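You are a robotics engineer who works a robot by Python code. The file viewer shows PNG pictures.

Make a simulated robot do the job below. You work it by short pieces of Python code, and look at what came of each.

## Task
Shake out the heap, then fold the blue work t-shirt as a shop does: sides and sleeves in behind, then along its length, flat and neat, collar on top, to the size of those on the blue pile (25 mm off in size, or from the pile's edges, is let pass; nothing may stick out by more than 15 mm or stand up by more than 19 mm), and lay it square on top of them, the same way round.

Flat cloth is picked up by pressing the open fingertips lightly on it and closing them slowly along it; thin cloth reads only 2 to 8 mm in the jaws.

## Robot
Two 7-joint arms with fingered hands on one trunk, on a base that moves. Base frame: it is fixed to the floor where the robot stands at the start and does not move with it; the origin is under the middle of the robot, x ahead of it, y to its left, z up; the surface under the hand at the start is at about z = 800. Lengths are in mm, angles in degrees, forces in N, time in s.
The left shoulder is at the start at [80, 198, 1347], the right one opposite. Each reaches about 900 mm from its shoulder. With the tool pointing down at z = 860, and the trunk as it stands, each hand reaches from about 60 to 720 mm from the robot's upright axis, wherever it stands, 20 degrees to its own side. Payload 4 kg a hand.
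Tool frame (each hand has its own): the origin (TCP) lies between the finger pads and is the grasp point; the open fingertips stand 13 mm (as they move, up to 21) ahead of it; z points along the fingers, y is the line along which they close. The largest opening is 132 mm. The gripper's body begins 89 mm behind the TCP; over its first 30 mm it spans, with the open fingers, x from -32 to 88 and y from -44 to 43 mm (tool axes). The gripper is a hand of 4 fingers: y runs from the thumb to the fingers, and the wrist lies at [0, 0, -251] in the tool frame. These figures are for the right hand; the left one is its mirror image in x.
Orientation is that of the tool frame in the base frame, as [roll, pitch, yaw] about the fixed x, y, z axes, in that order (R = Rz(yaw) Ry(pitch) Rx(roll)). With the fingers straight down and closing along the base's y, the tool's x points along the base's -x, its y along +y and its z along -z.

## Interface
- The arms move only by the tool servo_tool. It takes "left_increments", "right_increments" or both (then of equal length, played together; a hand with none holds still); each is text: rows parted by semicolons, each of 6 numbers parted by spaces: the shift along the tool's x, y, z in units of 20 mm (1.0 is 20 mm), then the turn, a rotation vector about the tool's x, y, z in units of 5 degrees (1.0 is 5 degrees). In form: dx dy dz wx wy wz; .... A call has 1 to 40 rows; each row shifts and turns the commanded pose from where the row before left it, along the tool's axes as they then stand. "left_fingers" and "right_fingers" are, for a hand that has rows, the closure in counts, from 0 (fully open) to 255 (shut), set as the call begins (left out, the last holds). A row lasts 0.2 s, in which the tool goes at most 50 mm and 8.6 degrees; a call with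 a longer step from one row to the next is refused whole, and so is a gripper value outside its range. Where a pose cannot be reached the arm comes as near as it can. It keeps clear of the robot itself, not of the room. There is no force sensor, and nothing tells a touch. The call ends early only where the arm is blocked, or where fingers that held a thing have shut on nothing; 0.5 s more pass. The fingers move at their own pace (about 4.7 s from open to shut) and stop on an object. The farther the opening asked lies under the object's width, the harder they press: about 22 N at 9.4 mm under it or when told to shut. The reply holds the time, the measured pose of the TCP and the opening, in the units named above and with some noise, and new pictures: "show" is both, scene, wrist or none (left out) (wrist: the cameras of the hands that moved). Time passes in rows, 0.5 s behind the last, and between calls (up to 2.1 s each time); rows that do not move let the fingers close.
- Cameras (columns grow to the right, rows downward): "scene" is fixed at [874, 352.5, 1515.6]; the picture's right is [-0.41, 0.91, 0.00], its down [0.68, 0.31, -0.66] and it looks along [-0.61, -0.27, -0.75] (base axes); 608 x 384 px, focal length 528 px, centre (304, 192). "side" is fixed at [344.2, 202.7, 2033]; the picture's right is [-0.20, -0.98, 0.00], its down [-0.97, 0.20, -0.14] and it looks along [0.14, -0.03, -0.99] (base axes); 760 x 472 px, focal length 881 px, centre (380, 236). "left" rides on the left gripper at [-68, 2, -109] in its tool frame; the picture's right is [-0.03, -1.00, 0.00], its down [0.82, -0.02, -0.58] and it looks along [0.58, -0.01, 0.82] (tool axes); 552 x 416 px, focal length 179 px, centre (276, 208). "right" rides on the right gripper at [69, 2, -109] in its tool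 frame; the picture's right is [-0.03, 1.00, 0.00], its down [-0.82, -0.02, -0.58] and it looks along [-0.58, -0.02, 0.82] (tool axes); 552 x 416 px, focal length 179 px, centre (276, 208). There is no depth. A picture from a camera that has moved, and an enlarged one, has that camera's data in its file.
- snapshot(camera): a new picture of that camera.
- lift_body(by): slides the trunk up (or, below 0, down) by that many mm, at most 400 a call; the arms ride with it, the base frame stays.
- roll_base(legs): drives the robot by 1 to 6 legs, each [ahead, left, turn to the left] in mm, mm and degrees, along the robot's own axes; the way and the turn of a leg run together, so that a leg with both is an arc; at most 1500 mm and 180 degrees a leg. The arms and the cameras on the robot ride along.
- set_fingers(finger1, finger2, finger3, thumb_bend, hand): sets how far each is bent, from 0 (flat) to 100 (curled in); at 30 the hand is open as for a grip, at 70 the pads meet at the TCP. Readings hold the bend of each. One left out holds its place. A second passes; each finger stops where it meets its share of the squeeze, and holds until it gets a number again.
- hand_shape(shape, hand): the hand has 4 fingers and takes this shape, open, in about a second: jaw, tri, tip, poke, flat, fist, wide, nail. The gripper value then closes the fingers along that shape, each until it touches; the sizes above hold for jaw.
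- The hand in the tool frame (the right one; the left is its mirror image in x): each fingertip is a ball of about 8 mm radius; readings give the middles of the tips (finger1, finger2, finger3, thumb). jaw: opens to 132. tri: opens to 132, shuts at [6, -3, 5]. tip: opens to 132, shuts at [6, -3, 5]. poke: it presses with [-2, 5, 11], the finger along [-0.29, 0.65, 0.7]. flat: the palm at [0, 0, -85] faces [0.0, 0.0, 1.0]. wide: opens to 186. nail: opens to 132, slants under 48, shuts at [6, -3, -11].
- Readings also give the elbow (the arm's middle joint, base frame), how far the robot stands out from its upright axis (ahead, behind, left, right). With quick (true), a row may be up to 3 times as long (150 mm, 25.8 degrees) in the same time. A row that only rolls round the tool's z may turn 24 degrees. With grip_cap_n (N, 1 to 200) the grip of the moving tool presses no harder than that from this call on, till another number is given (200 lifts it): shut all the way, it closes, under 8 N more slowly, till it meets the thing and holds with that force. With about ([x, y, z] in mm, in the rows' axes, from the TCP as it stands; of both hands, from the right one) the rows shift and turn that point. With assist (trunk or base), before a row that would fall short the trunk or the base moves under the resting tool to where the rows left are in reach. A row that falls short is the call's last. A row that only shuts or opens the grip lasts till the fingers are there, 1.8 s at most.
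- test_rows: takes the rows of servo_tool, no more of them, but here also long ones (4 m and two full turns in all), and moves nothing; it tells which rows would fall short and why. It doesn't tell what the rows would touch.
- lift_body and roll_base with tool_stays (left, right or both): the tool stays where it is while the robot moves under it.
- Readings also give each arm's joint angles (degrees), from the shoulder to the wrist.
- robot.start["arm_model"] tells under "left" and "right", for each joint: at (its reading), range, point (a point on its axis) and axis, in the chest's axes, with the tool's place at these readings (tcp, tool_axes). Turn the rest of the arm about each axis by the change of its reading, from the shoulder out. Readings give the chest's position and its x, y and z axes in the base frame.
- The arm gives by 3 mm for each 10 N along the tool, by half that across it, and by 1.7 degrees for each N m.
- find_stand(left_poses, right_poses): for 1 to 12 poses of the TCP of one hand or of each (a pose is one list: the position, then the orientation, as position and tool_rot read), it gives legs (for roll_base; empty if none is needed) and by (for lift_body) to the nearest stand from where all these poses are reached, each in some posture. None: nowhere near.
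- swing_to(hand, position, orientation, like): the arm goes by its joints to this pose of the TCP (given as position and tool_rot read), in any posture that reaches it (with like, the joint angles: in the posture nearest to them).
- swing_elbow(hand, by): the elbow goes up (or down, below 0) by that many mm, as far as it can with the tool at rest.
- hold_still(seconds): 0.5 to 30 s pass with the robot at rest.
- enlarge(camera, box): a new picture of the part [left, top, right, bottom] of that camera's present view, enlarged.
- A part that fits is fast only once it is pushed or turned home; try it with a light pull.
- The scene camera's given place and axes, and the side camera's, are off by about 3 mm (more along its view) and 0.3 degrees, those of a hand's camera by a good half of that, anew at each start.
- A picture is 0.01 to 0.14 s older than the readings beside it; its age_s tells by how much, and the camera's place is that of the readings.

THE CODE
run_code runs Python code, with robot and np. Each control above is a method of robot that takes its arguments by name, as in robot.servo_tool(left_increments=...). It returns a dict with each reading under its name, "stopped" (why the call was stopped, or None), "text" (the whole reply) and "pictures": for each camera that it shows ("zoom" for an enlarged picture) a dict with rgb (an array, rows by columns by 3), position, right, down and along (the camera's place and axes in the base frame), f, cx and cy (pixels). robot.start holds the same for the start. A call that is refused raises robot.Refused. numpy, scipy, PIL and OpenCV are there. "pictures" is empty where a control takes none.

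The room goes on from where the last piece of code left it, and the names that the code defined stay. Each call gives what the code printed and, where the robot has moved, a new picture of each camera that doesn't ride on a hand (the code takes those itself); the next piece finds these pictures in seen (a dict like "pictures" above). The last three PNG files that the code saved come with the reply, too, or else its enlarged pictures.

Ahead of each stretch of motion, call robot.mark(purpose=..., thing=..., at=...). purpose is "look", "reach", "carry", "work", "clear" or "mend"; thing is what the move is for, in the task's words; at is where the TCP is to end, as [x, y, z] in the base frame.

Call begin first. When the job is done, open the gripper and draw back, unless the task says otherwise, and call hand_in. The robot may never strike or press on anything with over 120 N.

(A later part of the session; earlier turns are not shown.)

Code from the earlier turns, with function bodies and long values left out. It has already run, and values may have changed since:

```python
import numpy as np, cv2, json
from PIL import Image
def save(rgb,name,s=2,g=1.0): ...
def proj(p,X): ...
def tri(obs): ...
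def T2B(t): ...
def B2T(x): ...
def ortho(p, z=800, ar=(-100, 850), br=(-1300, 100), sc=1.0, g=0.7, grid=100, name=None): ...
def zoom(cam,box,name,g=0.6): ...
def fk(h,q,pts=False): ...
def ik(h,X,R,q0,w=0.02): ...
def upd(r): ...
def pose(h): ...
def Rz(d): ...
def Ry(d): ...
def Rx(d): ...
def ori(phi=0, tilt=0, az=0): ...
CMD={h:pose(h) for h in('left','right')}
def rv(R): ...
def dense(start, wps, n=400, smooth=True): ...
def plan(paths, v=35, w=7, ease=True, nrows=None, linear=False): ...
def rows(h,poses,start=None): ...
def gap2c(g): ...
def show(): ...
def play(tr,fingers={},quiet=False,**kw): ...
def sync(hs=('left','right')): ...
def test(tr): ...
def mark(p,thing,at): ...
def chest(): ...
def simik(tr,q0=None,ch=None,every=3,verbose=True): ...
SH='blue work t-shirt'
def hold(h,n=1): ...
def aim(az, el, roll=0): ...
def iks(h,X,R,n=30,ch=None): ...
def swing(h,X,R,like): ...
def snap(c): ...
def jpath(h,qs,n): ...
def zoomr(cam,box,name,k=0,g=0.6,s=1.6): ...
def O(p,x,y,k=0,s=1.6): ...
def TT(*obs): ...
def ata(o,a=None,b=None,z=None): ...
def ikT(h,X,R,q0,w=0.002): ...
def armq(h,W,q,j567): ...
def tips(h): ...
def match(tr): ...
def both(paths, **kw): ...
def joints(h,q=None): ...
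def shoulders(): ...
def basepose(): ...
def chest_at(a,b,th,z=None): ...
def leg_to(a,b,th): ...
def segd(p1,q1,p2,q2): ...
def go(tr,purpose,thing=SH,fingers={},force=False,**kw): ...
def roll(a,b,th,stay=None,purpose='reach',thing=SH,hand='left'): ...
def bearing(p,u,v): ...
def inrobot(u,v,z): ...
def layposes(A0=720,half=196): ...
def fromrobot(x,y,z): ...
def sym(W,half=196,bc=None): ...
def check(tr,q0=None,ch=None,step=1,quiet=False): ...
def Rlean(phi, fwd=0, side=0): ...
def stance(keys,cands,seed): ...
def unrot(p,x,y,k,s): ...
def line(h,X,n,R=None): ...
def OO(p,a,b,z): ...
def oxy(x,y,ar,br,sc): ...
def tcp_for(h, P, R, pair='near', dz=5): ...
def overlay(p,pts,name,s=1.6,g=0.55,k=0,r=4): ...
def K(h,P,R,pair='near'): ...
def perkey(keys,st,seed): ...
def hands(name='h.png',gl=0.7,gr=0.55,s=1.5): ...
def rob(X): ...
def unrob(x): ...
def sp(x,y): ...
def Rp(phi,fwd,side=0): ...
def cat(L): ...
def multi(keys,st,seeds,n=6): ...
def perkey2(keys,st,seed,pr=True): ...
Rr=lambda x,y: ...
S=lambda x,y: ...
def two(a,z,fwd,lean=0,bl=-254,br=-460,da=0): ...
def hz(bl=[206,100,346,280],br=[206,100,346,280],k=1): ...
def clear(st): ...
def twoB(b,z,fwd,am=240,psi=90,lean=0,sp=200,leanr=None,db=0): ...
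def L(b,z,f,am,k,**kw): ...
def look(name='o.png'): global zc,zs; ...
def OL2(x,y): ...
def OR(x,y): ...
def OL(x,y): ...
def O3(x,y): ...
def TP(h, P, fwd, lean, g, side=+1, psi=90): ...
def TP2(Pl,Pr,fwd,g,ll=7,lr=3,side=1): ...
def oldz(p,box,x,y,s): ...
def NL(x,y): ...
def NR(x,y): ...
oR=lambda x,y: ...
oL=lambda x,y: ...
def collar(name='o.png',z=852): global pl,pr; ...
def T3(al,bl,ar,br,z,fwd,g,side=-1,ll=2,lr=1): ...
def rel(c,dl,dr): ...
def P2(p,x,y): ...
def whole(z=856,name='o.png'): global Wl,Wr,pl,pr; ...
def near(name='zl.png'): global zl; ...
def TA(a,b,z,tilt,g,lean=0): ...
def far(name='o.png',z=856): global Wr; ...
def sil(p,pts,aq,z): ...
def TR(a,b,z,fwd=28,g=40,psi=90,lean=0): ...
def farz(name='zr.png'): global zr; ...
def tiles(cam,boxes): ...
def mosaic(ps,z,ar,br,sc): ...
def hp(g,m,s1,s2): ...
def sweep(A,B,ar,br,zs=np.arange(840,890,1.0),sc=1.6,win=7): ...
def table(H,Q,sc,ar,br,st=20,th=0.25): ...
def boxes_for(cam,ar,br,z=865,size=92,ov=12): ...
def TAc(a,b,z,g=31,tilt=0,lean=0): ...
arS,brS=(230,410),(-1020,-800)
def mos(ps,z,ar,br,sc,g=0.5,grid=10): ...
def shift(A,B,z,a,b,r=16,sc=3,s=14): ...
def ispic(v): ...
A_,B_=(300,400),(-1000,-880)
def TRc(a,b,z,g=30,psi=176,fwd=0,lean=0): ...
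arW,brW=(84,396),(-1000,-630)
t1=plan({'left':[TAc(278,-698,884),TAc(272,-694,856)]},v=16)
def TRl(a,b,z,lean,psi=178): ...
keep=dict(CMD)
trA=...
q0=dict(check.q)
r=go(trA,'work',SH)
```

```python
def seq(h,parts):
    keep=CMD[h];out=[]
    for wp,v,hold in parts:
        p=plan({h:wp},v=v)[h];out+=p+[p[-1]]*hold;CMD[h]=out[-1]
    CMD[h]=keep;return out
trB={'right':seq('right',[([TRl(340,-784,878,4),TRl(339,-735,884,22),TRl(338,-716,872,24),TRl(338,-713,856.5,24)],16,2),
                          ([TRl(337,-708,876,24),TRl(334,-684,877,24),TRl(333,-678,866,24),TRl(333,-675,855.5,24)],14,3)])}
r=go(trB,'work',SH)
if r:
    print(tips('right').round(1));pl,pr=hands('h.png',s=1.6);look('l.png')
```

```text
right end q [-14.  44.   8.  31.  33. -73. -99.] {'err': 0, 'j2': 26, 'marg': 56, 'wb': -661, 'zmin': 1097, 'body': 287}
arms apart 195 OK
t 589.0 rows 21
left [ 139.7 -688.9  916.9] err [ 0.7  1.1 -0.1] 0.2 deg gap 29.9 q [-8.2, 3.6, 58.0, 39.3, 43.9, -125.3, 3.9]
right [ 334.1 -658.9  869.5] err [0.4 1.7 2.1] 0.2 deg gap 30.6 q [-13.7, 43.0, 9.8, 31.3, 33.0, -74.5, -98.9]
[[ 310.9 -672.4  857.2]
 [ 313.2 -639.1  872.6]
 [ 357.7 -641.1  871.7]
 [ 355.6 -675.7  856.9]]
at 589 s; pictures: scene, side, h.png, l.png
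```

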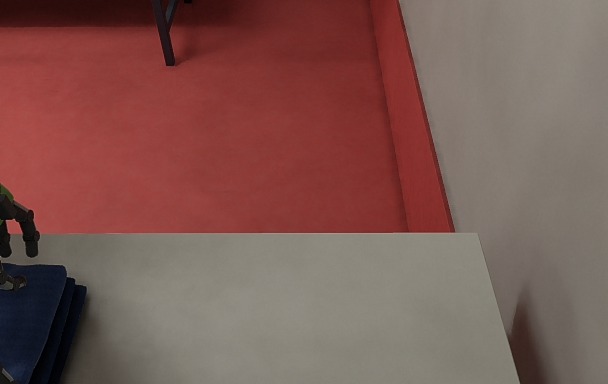

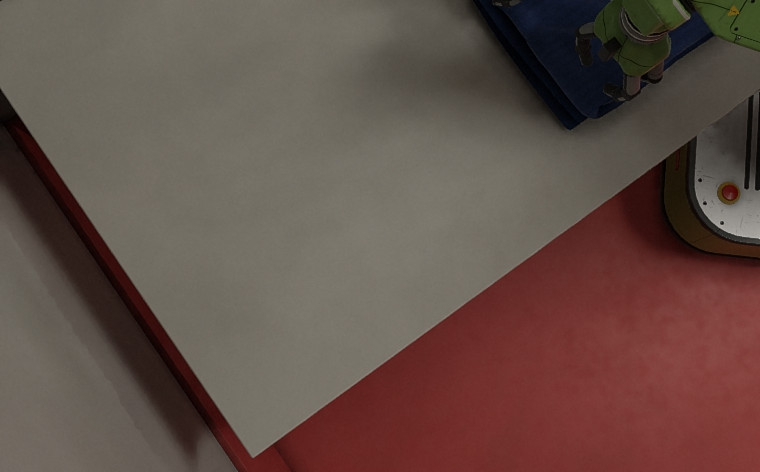

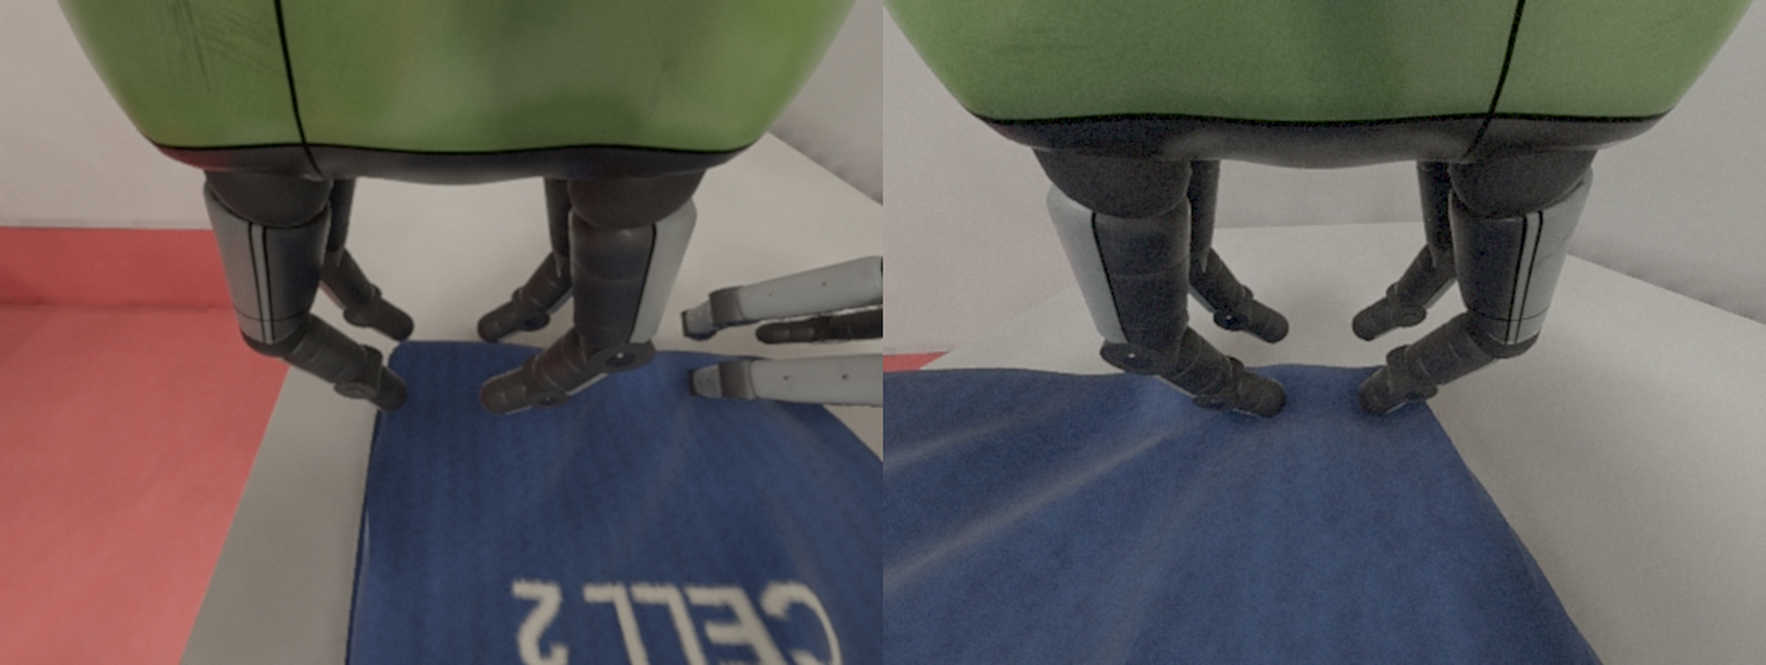

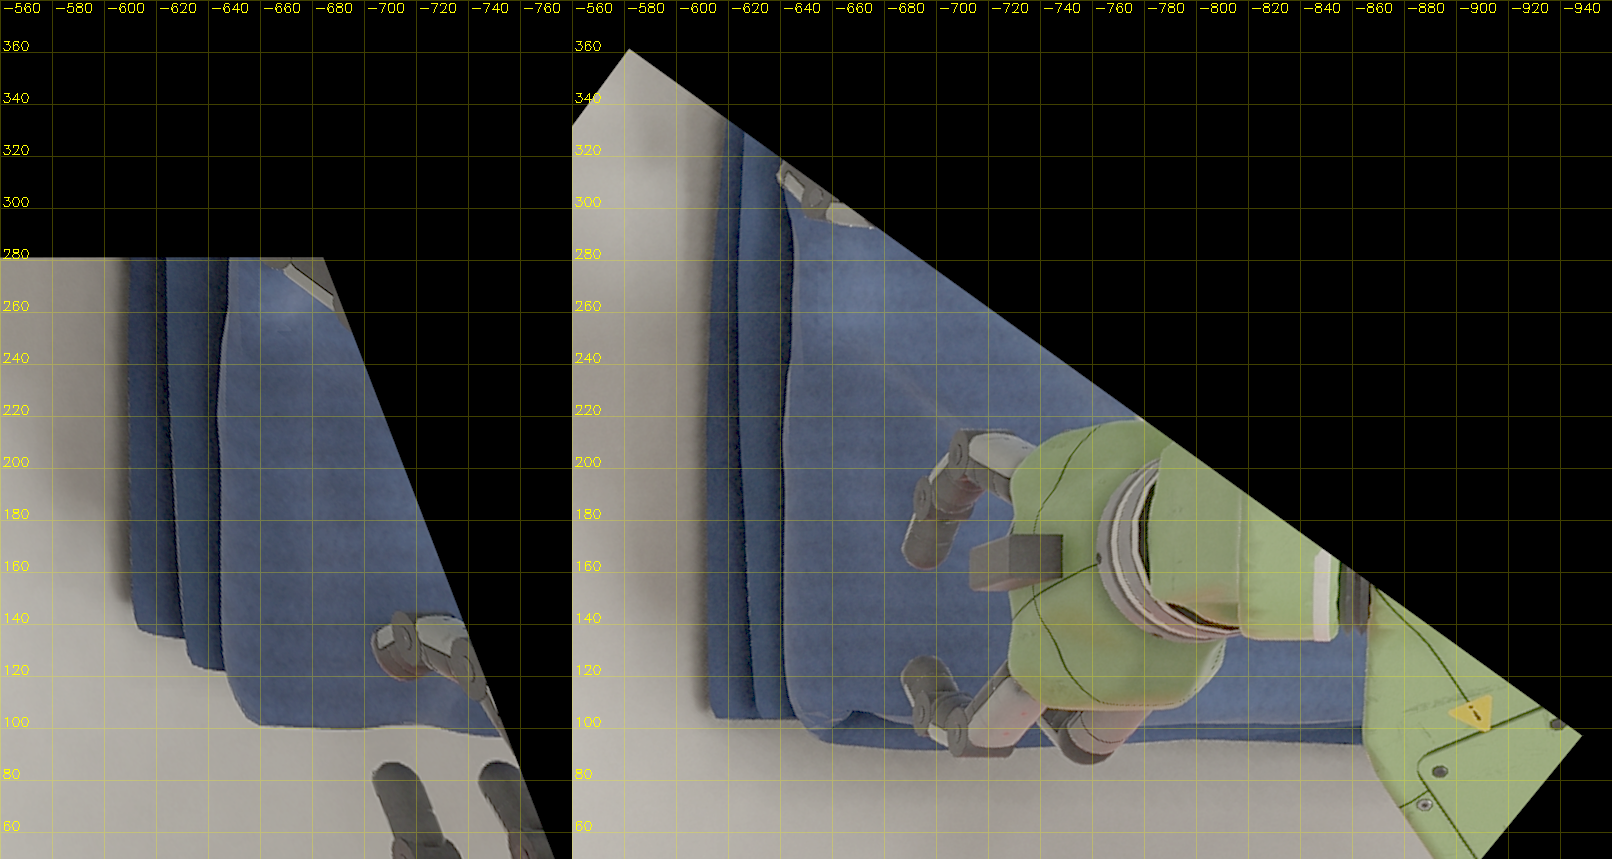

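```python
tr={'right':seq('right',[([TRl(333,-675,880,24),TRl(336,-720,912,16),TRc(340,-770,925)],28,0)])}
r=go(tr,'clear',SH)
if r:
    L13=tiles('left',boxes_for('left',arW,brW,size=140));R9=tiles('right',boxes_for('right',arW,brW,size=140))
    pl,pr=hands('h0.png',s=1.6);look('l.png')
    tr=plan({'left':[TAc(138,-780,925),TAc(135,-860,930)],'right':[TRc(342,-830,928),TRc(345,-885,930)]},v=35)
    print(check(tr))
```

```text
right end q [ -13.   33.   31.   31.   40. -118.  -75.] {'err': 0, 'j2': 33, 'marg': 46, 'wb': -661, 'zmin': 1104, 'body': 297}
arms apart 194 OK
t 591.7 rows 8
left [ 139.7 -689.2  916.6] err [ 0.7  0.8 -0.4] 0.2 deg gap 29.9 q [-8.2, 3.3, 58.6, 39.4, 44.2, -125.9, 4.3]
right [ 339.6 -769.5  930.4] err [-0.4  0.5  0.4] 0.3 deg gap 31.0 q [-12.8, 32.6, 31.8, 33.2, 41.1, -120.7, -73.8]
left end q [ -27.  -25.   79.   51.   49. -133.   28.] {'err': 0, 'j2': -25, 'marg': 31, 'wb': -700, 'zmin': 1170, 'body': 235}
right end q [  -5.    3.   54.   50.   51. -136.  -71.] {'err': 0, 'j2': 3, 'marg': 28, 'wb': -777, 'zmin': 1132, 'body': 252}
arms apart 184 OK
True
at 592 s; pictures: scene, side, h0.png, l.png
```

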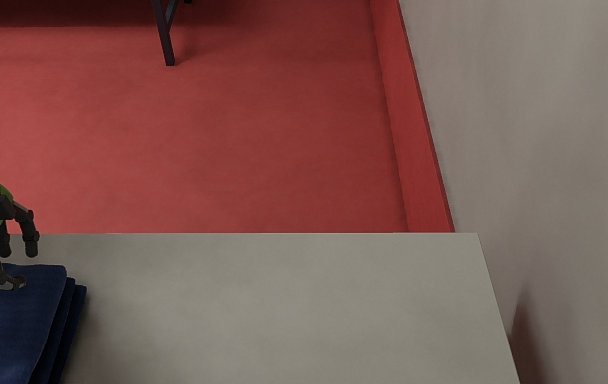

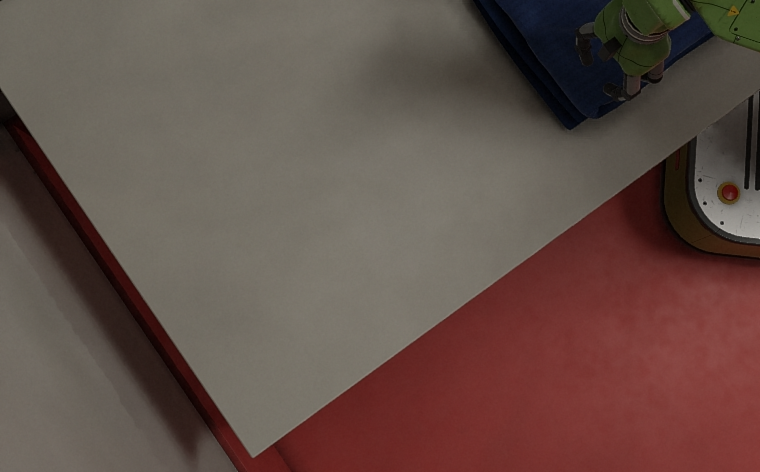

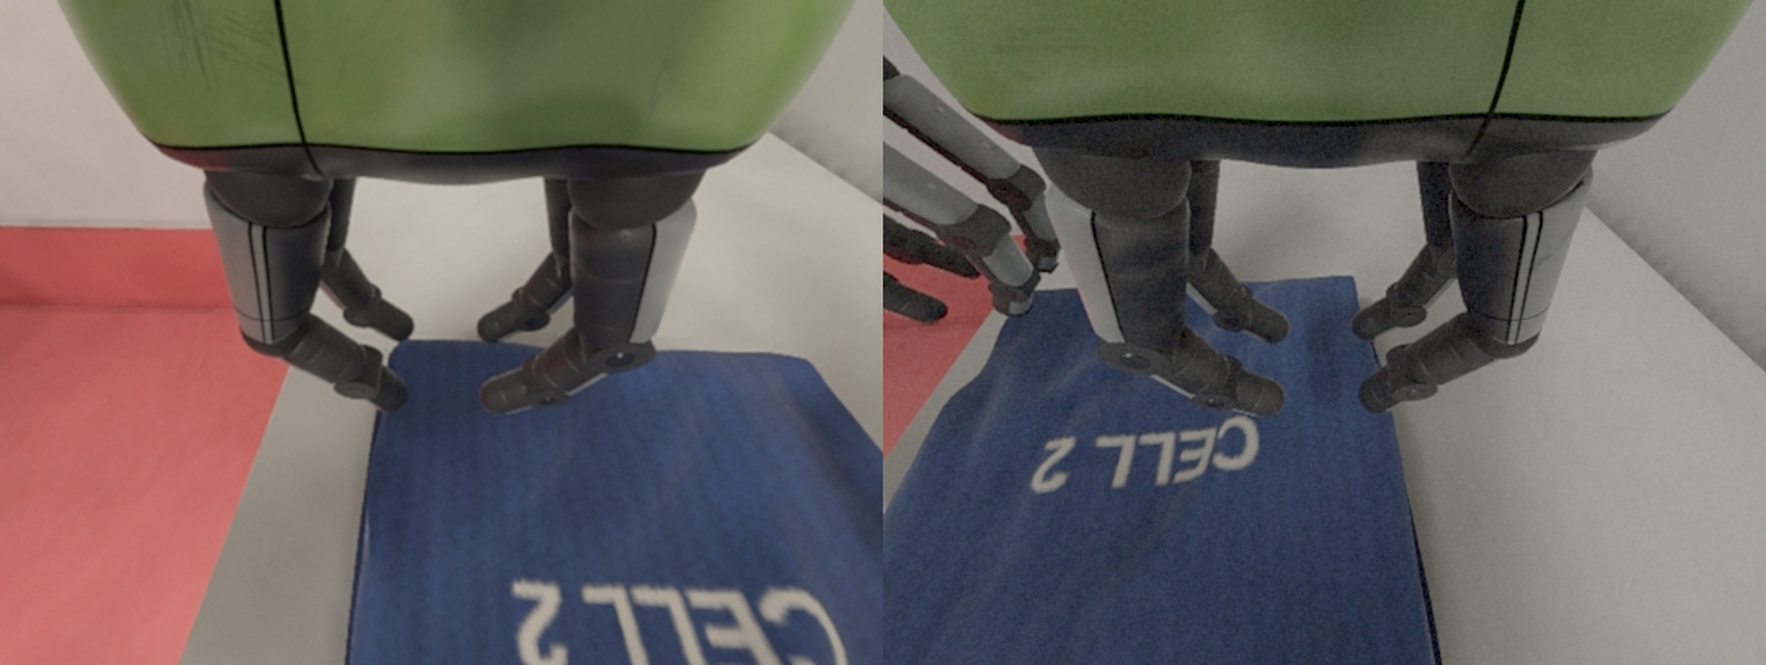

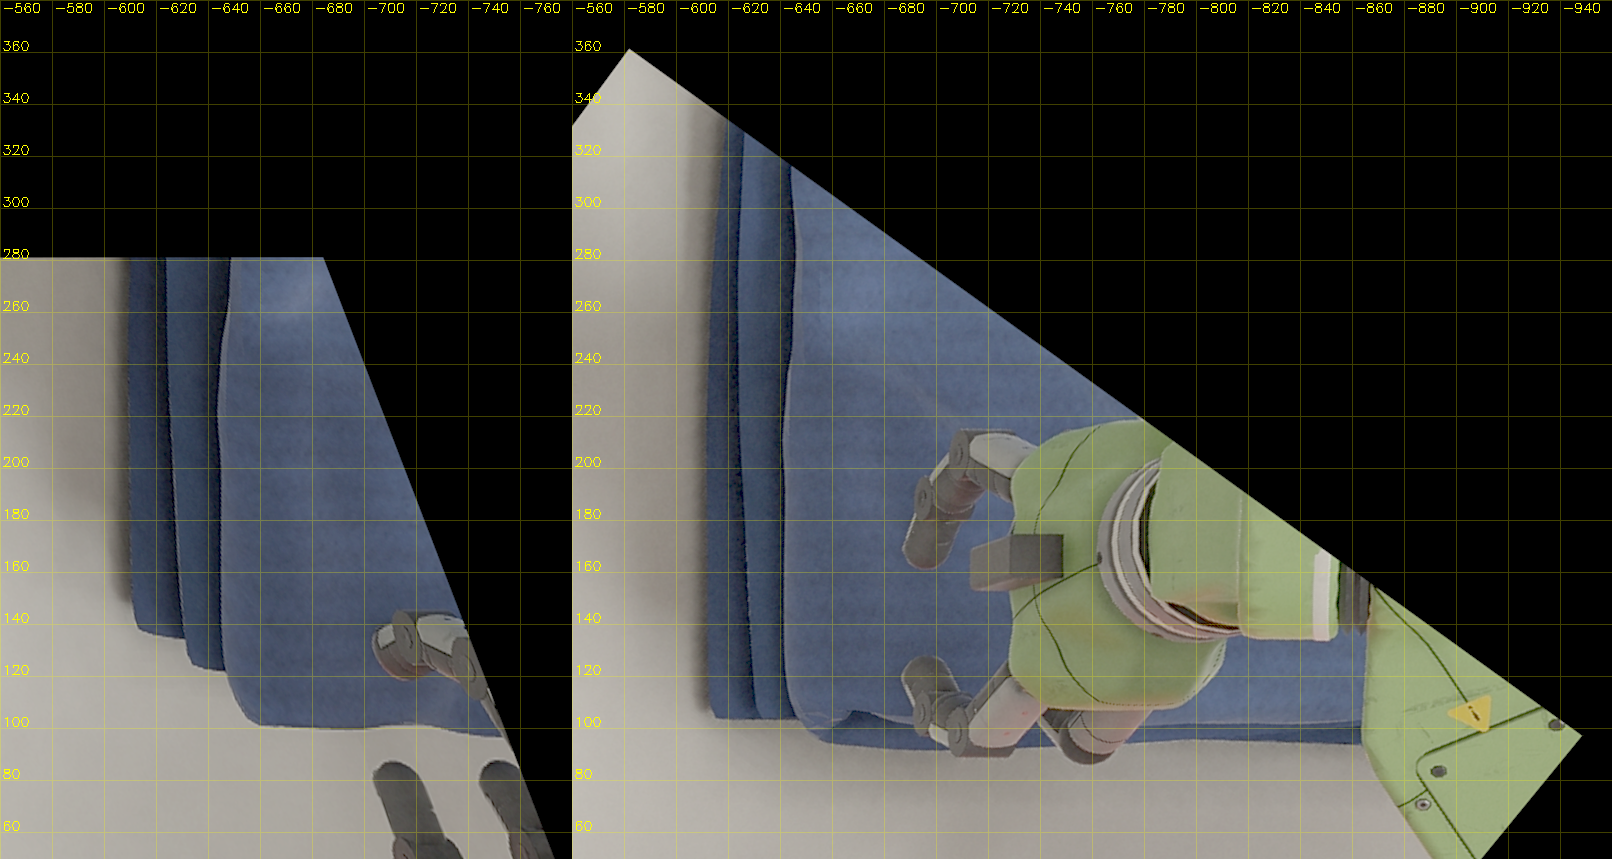

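```python
tr=plan({'left':[TAc(138,-780,925),TAc(135,-885,930)],'right':[TRc(342,-830,928),TRc(345,-905,930)]},v=35)
r=go(tr,'look',SH)
if r:
    L14=tiles('left',boxes_for('left',arW,brW,size=140));R10=tiles('right',boxes_for('right',arW,brW,size=140))
    pl,pr=hands('h.png',s=1.6)
    zz=np.arange(842,892,1.0)
    HR,QR,sc=sweep(R9,R10,arW,brW,zs=zz,win=6);table(HR,QR,sc,arW,brW,16,0.33)
    HL,QL,sc=sweep(L13,L14,arW,brW,zs=zz,win=6);table(HL,QL,sc,arW,brW,16,0.33)
    Image.fromarray(np.hstack([mos(L14,852,(70,250),(-1020,-800),4,0.6),mos(R10,852,arS,brS,4)])).save('o.png')
```

```text
left end q [ -30.  -27.   81.   52.   49. -133.   31.] {'err': 0, 'j2': -27, 'marg': 31, 'wb': -700, 'zmin': 1170, 'body': 235}
right end q [  -4.   -1.   57.   53.   52. -138.  -71.] {'err': 0, 'j2': -1, 'marg': 26, 'wb': -776, 'zmin': 1127, 'body': 245}
arms apart 178 OK
t 593.7 rows 8
left [ 136.3 -884.2  934.4] err [ 1.3  0.8 -0.6] 0.3 deg gap 29.9 q [-30.7, -27.5, 80.7, 51.1, 47.4, -131.1, 30.1]
right [ 345.4 -905.5  935.8] err [ 0.4 -0.5  0.8] 0.3 deg gap 31.0 q [-3.9, -2.0, 57.2, 51.8, 51.2, -136.4, -72.7]
     -640 -656 -672 -688 -704 -720 -736 -752 -768 -784 -800 -816 -832 -848 -864 -880 -896 -912 -928 -944 -960 -976 -992
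 386    .    .    .    .    .  844  844    .    .    .    .    .    .    .    .    .    .    .    .    .    .    .    .
 370    .    .  865  865  866  870  870  870    .  868  867  865  865    .  858  865    .    .    .    .    .    .    .
 354    .  853  863  863  864  866  866  866  888  864  863  863  862  861  861  861    .    .    .    .    .    .    .
 338    .    .  866  866  882  867  867  866  864  862  862  861  859  858  859  859    .    .    .    .    .    .    .
 322    .  851  868  868  869  870  868  867  864  862  860  860  882  857  857  857    .    .    .    .    .    .    .
 306    .    .  868  868    .    .  868  891    .  863  861  869    .  856  856    .    .    .    .    .    .    .    .
 290    .    .    .    .    .  864  867    .    .    .    .    .    .  857  856    .    .    .    .    .    .    .    .
 274    .    .    .    .    .  865    .    .    .    .    .    .    .  858    .    .    .    .    .    .    .    .    .
 258    .    .    .    .  862    .    .    .    .    .    .    .  866    .    .    .    .    .    .    .    .    .    .
 242    .    .    .    .    .    .    .    .    .    .    .    .    .    .    .    .    .    .    .    .    .    .    .
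 226    .    .    .    .    .    .    .    .    .    .    .    .    .    .    .    .    .    .    .    .    .    .    .
 210    .    .    .    .    .    .    .    .    .    .    .    .    .    .  848    .    .    .    .    .    .    .    .
 194    .    .    .    .    .    .    .    .    .    .    .    .    .  886  857    .    .    .    .    .    .    .    .
 178    .    .    .    .    .    .    .    .    .    .    .    .    .  859  858    .    .    .    .    .    .    .    .
 162    .    .    .    .    .    .    .    .    .    .    .  857  857    .  857    .    .    .    .    .    .    .    .
 146    .    .    .    .    .    .    .    .    .  866  862  861  860    .  851    .    .    .    .    .    .    .    .
 130    .    .    .    .    .    .    .    .  857  865  864  865  865  854    .    .    .    .    .    .    .    .    .
 114    .    .    .    .    .    .    .  850  869  869  868    .    .    .    .    .    .    .    .    .    .    .    .
  98    .    .    .    .    .    .    .    .    .    .    .    .    .    .    .    .    .    .    .    .    .    .    .
     -640 -656 -672 -688 -704 -720 -736 -752 -768 -784 -800 -816 -832 -848 -864 -880 -896 -912 -928 -944 -960 -976 -992
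 386    .    .    .    .    .    .    .    .    .    .    .    .    .    .    .    .    .    .    .    .    .    .    .
 370    .    .    .    .    .    .    .    .    .    .    .    .    .    .    .    .    .    .    .    .    .    .    .
 354    .    .    .    .    .    .    .    .    .    .    .    .    .    .    .    .    .    .    .    .    .    .    .
 338    .    .    .    .    .    .    .    .    .    .    .    .    .    .    .    .    .    .    .    .    .    .    .
 322    .    .    .    .    .    .    .    .    .    .    .    .    .    .    .    .    .    .    .    .    .    .    .
 306    .    .    .    .    .    .    .    .    .    .    .    .    .    .    .    .    .    .    .    .    .    .    .
 290    .    .    .    .    .    .    .    .    .    .    .    .    .    .    .    .    .    .    .    .    .    .    .
 274    .    .    .    .    .    .    .    .    .    .    .    .    .    .    .    .    .    .    .    .    .    .    .
 258    .    .    .    .    .    .    .    .    .    .    .    .    .    .    .    .    .    .    .    .    .    .    .
 242    .    .    .  852    .    .    .    .    .    .    .    .    .    .    .    .    .    .    .    .    .    .    .
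 226    .    .    .  852  852  853  855    .    .    .    .    .    .    .    .    .    .    .    .    .    .    .    .
 210    .    .    .    .  862  854  855  860  878    .    .    .    .    .    .    .    .    .    .    .    .    .    .
 194    .  845    .    .  862  864  858  859  860    .    .    .    .    .    .    .    .    .    .    .    .    .    .
 178    .    .  864    .  860  861  863  858  858    .    .    .    .    .    .    .    .    .    .    .    .    .    .
 162    .    .  863  861  860  861  862  843    .  856    .    .    .    .    .    .    .    .    .    .    .    .    .
 146    .    .  866  864  887  865  865    .    .    .    .    .    .    .    .    .    .    .    .    .    .    .    .
 130    .    .  866  864  864  879  886  862    .  866    .    .    .    .    .    .    .    .    .    .    .    .    .
 114    .    .  865    .  872  877    .  867  867  866    .    .    .    .    .    .    .    .    .    .    .    .    .
  98    .    .    .    .  842  845    .    .    .    .    .    .    .    .    .    .    .    .    .    .    .    .    .
at 594 s; pictures: scene, side, h.png, o.png
```

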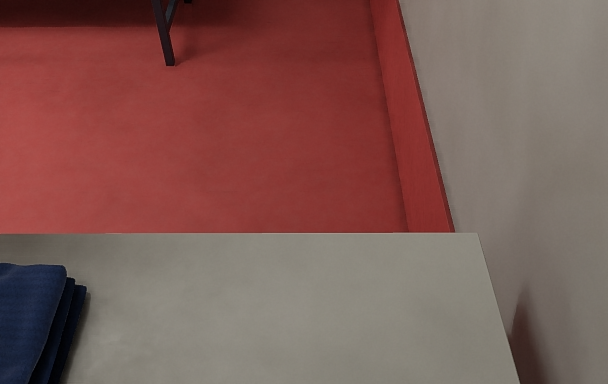

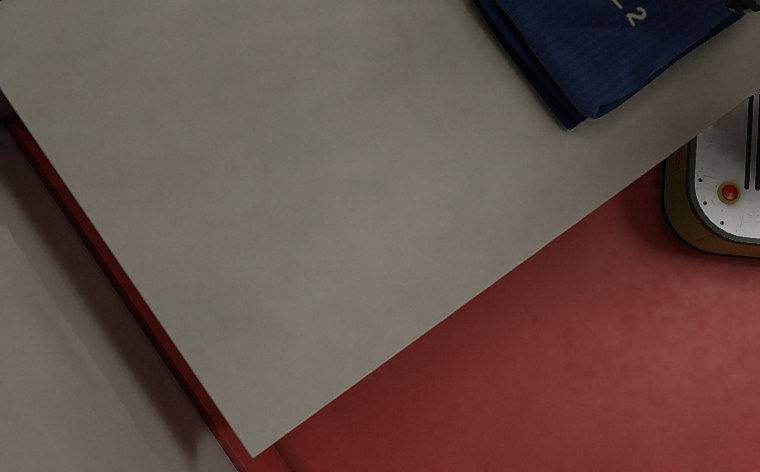

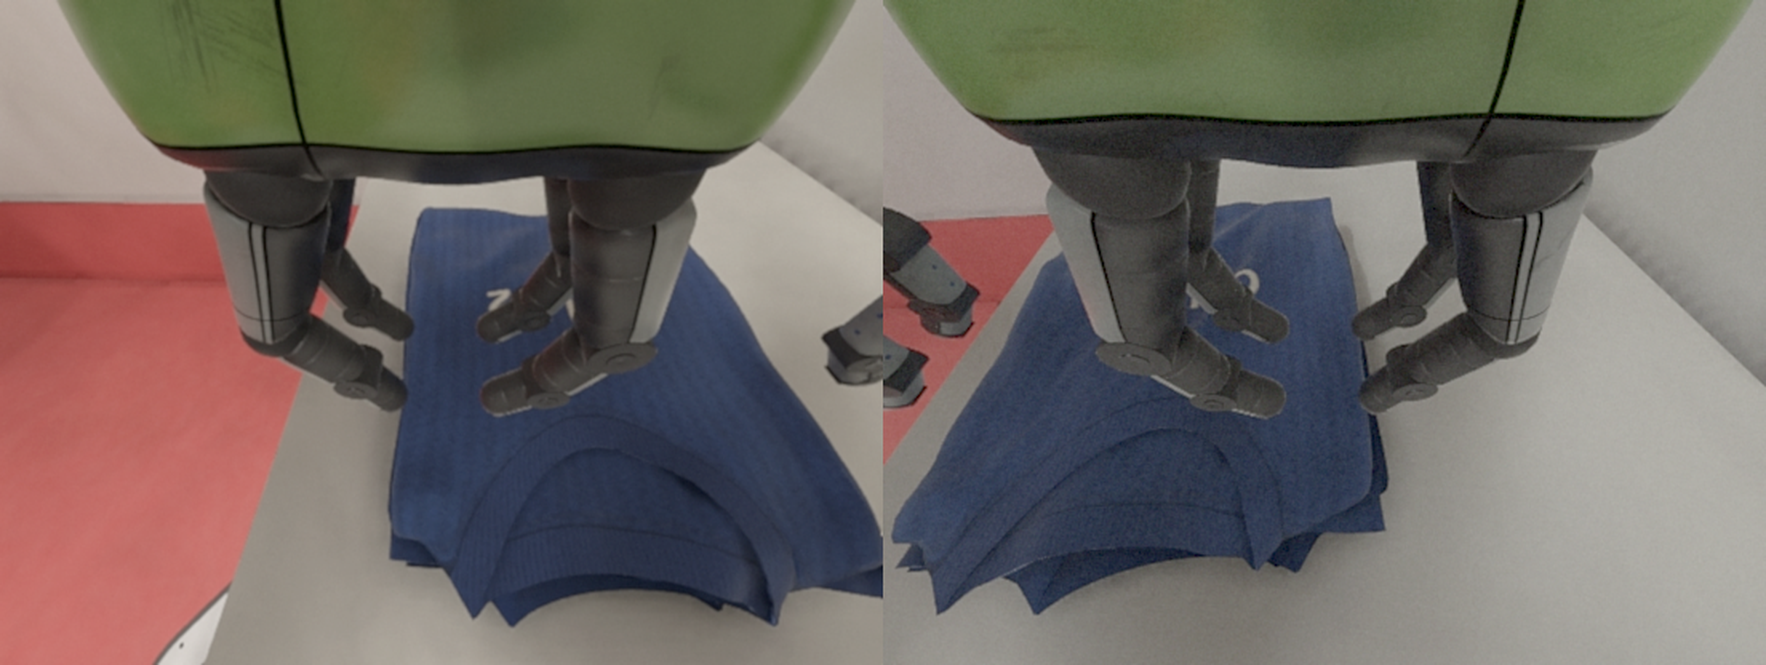

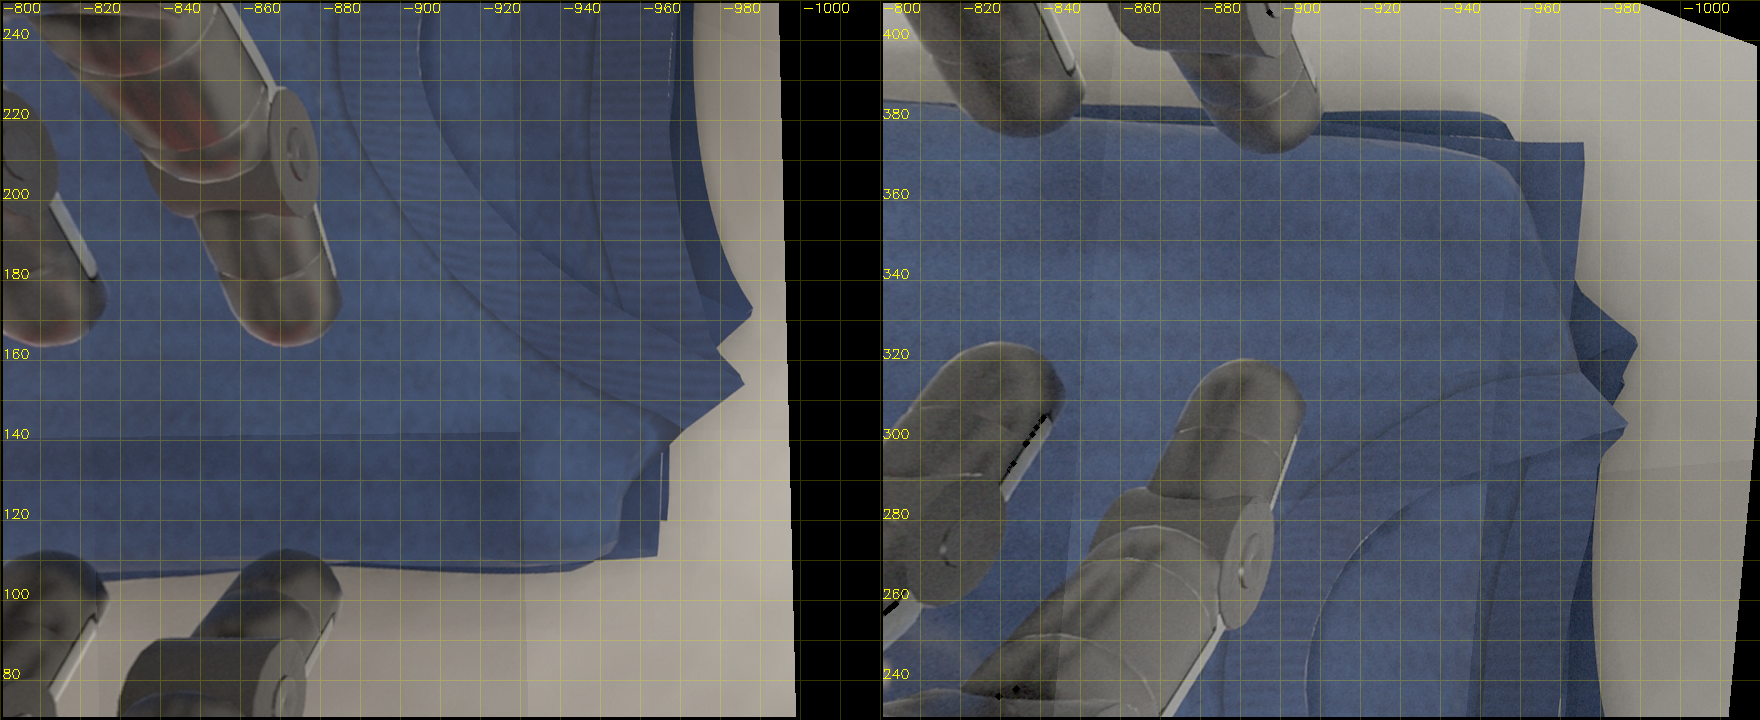

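```python
Lk=[TAc(135,-800,918),TAc(136,-740,890),TAc(136,-733,868),TAc(136,-733,856.5)]
Rk=[TR(376,-910,910,-1,24,176),TR(381,-913,885,-2,24,176),TR(381,-913,868,-3,24,176),TR(381,-913,858,-3,24,176)]
tr=plan({'left':Lk,'right':Rk},v=24)
r=go(tr,'mend',SH,fingers={'right':gap2c(24)})
if r:
    print(tips('right').round(1))
    z1=robot.enlarge(camera='right',box=[170,70,370,220])['pictures']['zoom']
    a1=np.rot90(np.clip(255*(z1['rgb']/255.)**0.5,0,255).astype(np.uint8),2)
    X,R=CMD['right']
    t2={'right':line('right',X+[-4.5,0,-1],5,TR(0,0,0,0,24,176)[1])};t2['right']+=[t2['right'][-1]]*2
    r=go(t2,'mend',SH,fingers={'right':255})
    z1=robot.enlarge(camera='right',box=[170,70,370,220])['pictures']['zoom']
    a2=np.rot90(np.clip(255*(z1['rgb']/255.)**0.5,0,255).astype(np.uint8),2)
    save(np.hstack([a1,a2]),'z.png',1.5);pl,pr=hands('h.png',s=1.6)
```

```text
left end q [ -12.   -3.   55.   42.   39. -116.    2.] {'err': 0, 'j2': -27, 'marg': 33, 'wb': -733, 'zmin': 1113, 'body': 235}
right end q [  -3.    1.   43.   54.   38. -119.  -84.] {'err': 0, 'j2': -1, 'marg': 28, 'wb': -905, 'zmin': 1105, 'body': 246}
arms apart 183 OK
t 596.2 rows 10
left [ 136.9 -732.1  863.1] err [0.9 0.9 1.6] 0.3 deg gap 29.9 q [-12.0, -3.0, 55.3, 42.7, 38.6, -116.2, 2.6]
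right [ 360.4 -912.3  863.4] err [-0.4 -0.7  1.5] 0.2 deg gap 24.5 q [-3.2, -1.1, 48.7, 49.8, 37.1, -117.8, -85.4]
[[ 340.9 -928.6  858. ]
 [ 343.3 -893.   857.2]
 [ 382.1 -896.1  859.2]
 [ 379.6 -931.5  858.9]]
right end q [  -2.    1.   48.   47.   40. -119.  -85.] {'err': 0, 'j2': 0, 'marg': 45, 'wb': -911, 'zmin': 1112, 'body': 247}
arms apart 277 OK
t 598.1 rows 7
left [ 136.9 -731.9  862.8] err [0.9 1.1 1.3] 0.3 deg gap 31.7 q [-12.0, -3.5, 56.9, 41.3, 38.4, -115.9, 2.4]
right [ 356.1 -912.2  863.3] err [-0.3 -0.6  2.4] 0.2 deg gap 0.0 q [-2.2, 1.3, 45.0, 52.1, 42.1, -122.1, -83.6]
at 598 s; pictures: scene, side, z.png, h.png
```

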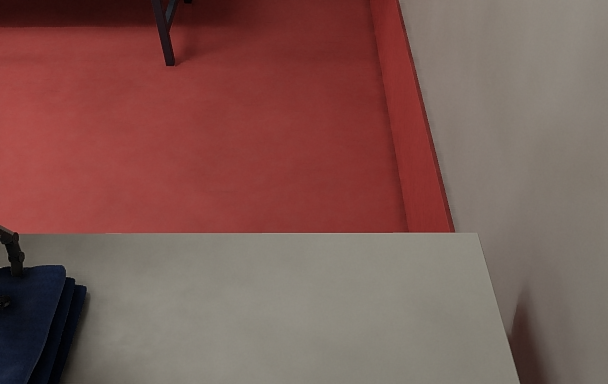

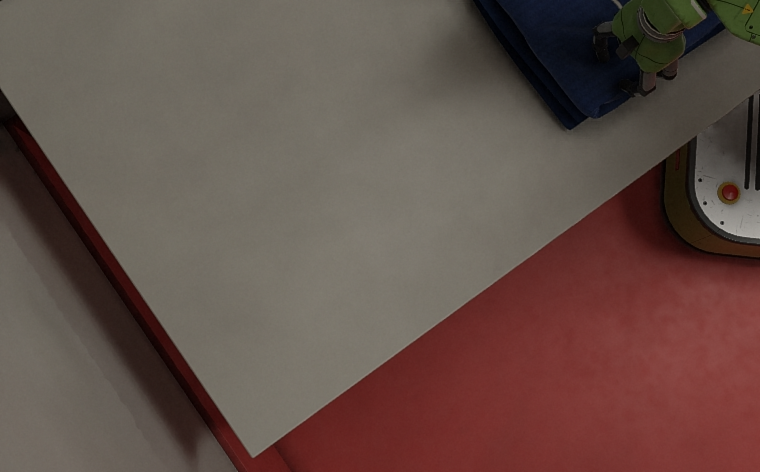

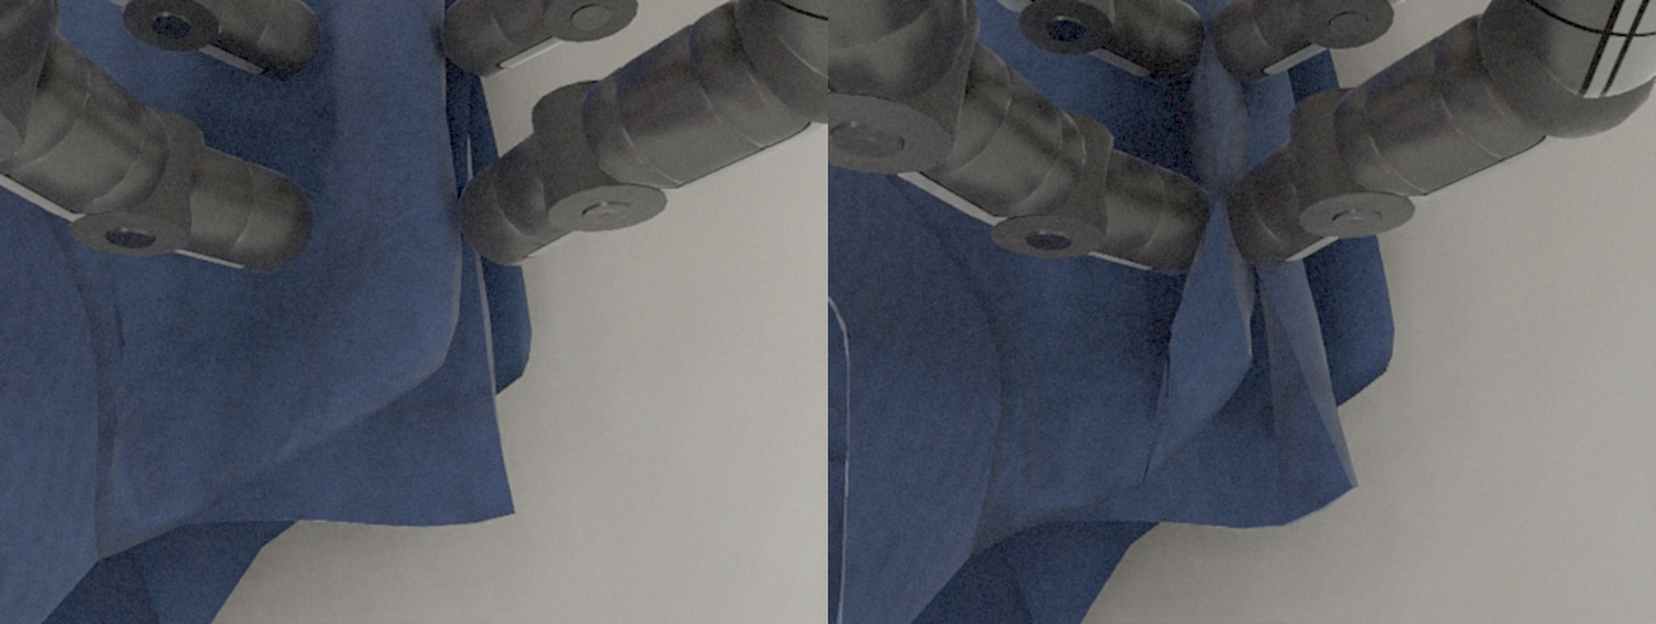

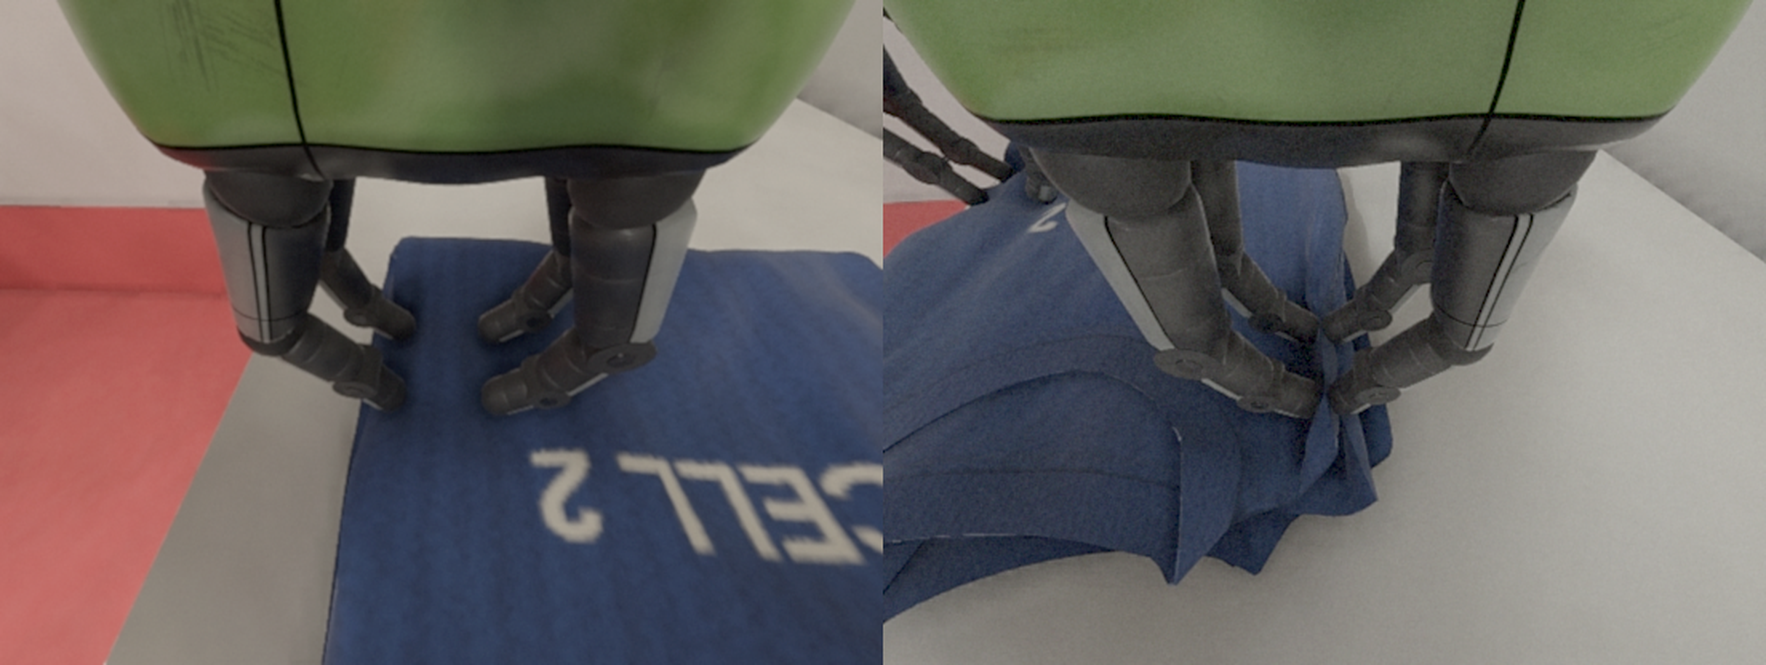

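```python
X,R=CMD['right']
tr=plan({'left':[TAc(136,-734,880),TAc(137,-760,905)],'right':[(X+[0.5,0,12],R),(X+[1,-4,15],R)]},v=11)
r=go(tr,'mend',SH)
z1=robot.enlarge(camera='right',box=[170,70,370,220])['pictures']['zoom'];Ra=[z1]
a2=np.rot90(np.clip(255*(z1['rgb']/255.)**0.5,0,255).astype(np.uint8),2)
save(a2,'z.png',2.2)
Image.fromarray(mos(Ra,848,A_,B_,7)).save('o.png')
L15=tiles('left',boxes_for('left',arW,brW,size=140))
pl,pr=hands('h.png',s=1.6)
```

```text
left end q [ -15.   -9.   67.   43.   44. -125.   11.] {'err': 0, 'j2': -9, 'marg': 39, 'wb': -733, 'zmin': 1116, 'body': 236}
right end q [  -2.    1.   47.   52.   43. -124.  -82.] {'err': 0, 'j2': 1, 'marg': 40, 'wb': -912, 'zmin': 1107, 'body': 249}
arms apart 269 OK
t 600.2 rows 8
left [ 138.2 -759.3  909.8] err [ 1.2  0.7 -0.2] 0.2 deg gap 31.7 q [-15.1, -10.1, 68.1, 42.9, 43.9, -125.4, 10.9]
right [ 357.1 -915.6  876.9] err [-0.2 -0.1  1. ] 0.4 deg gap 0.0 q [-1.8, 0.0, 47.9, 52.5, 44.0, -125.3, -82.0]
at 605 s; pictures: scene, side, z.png, o.png, h.png
```

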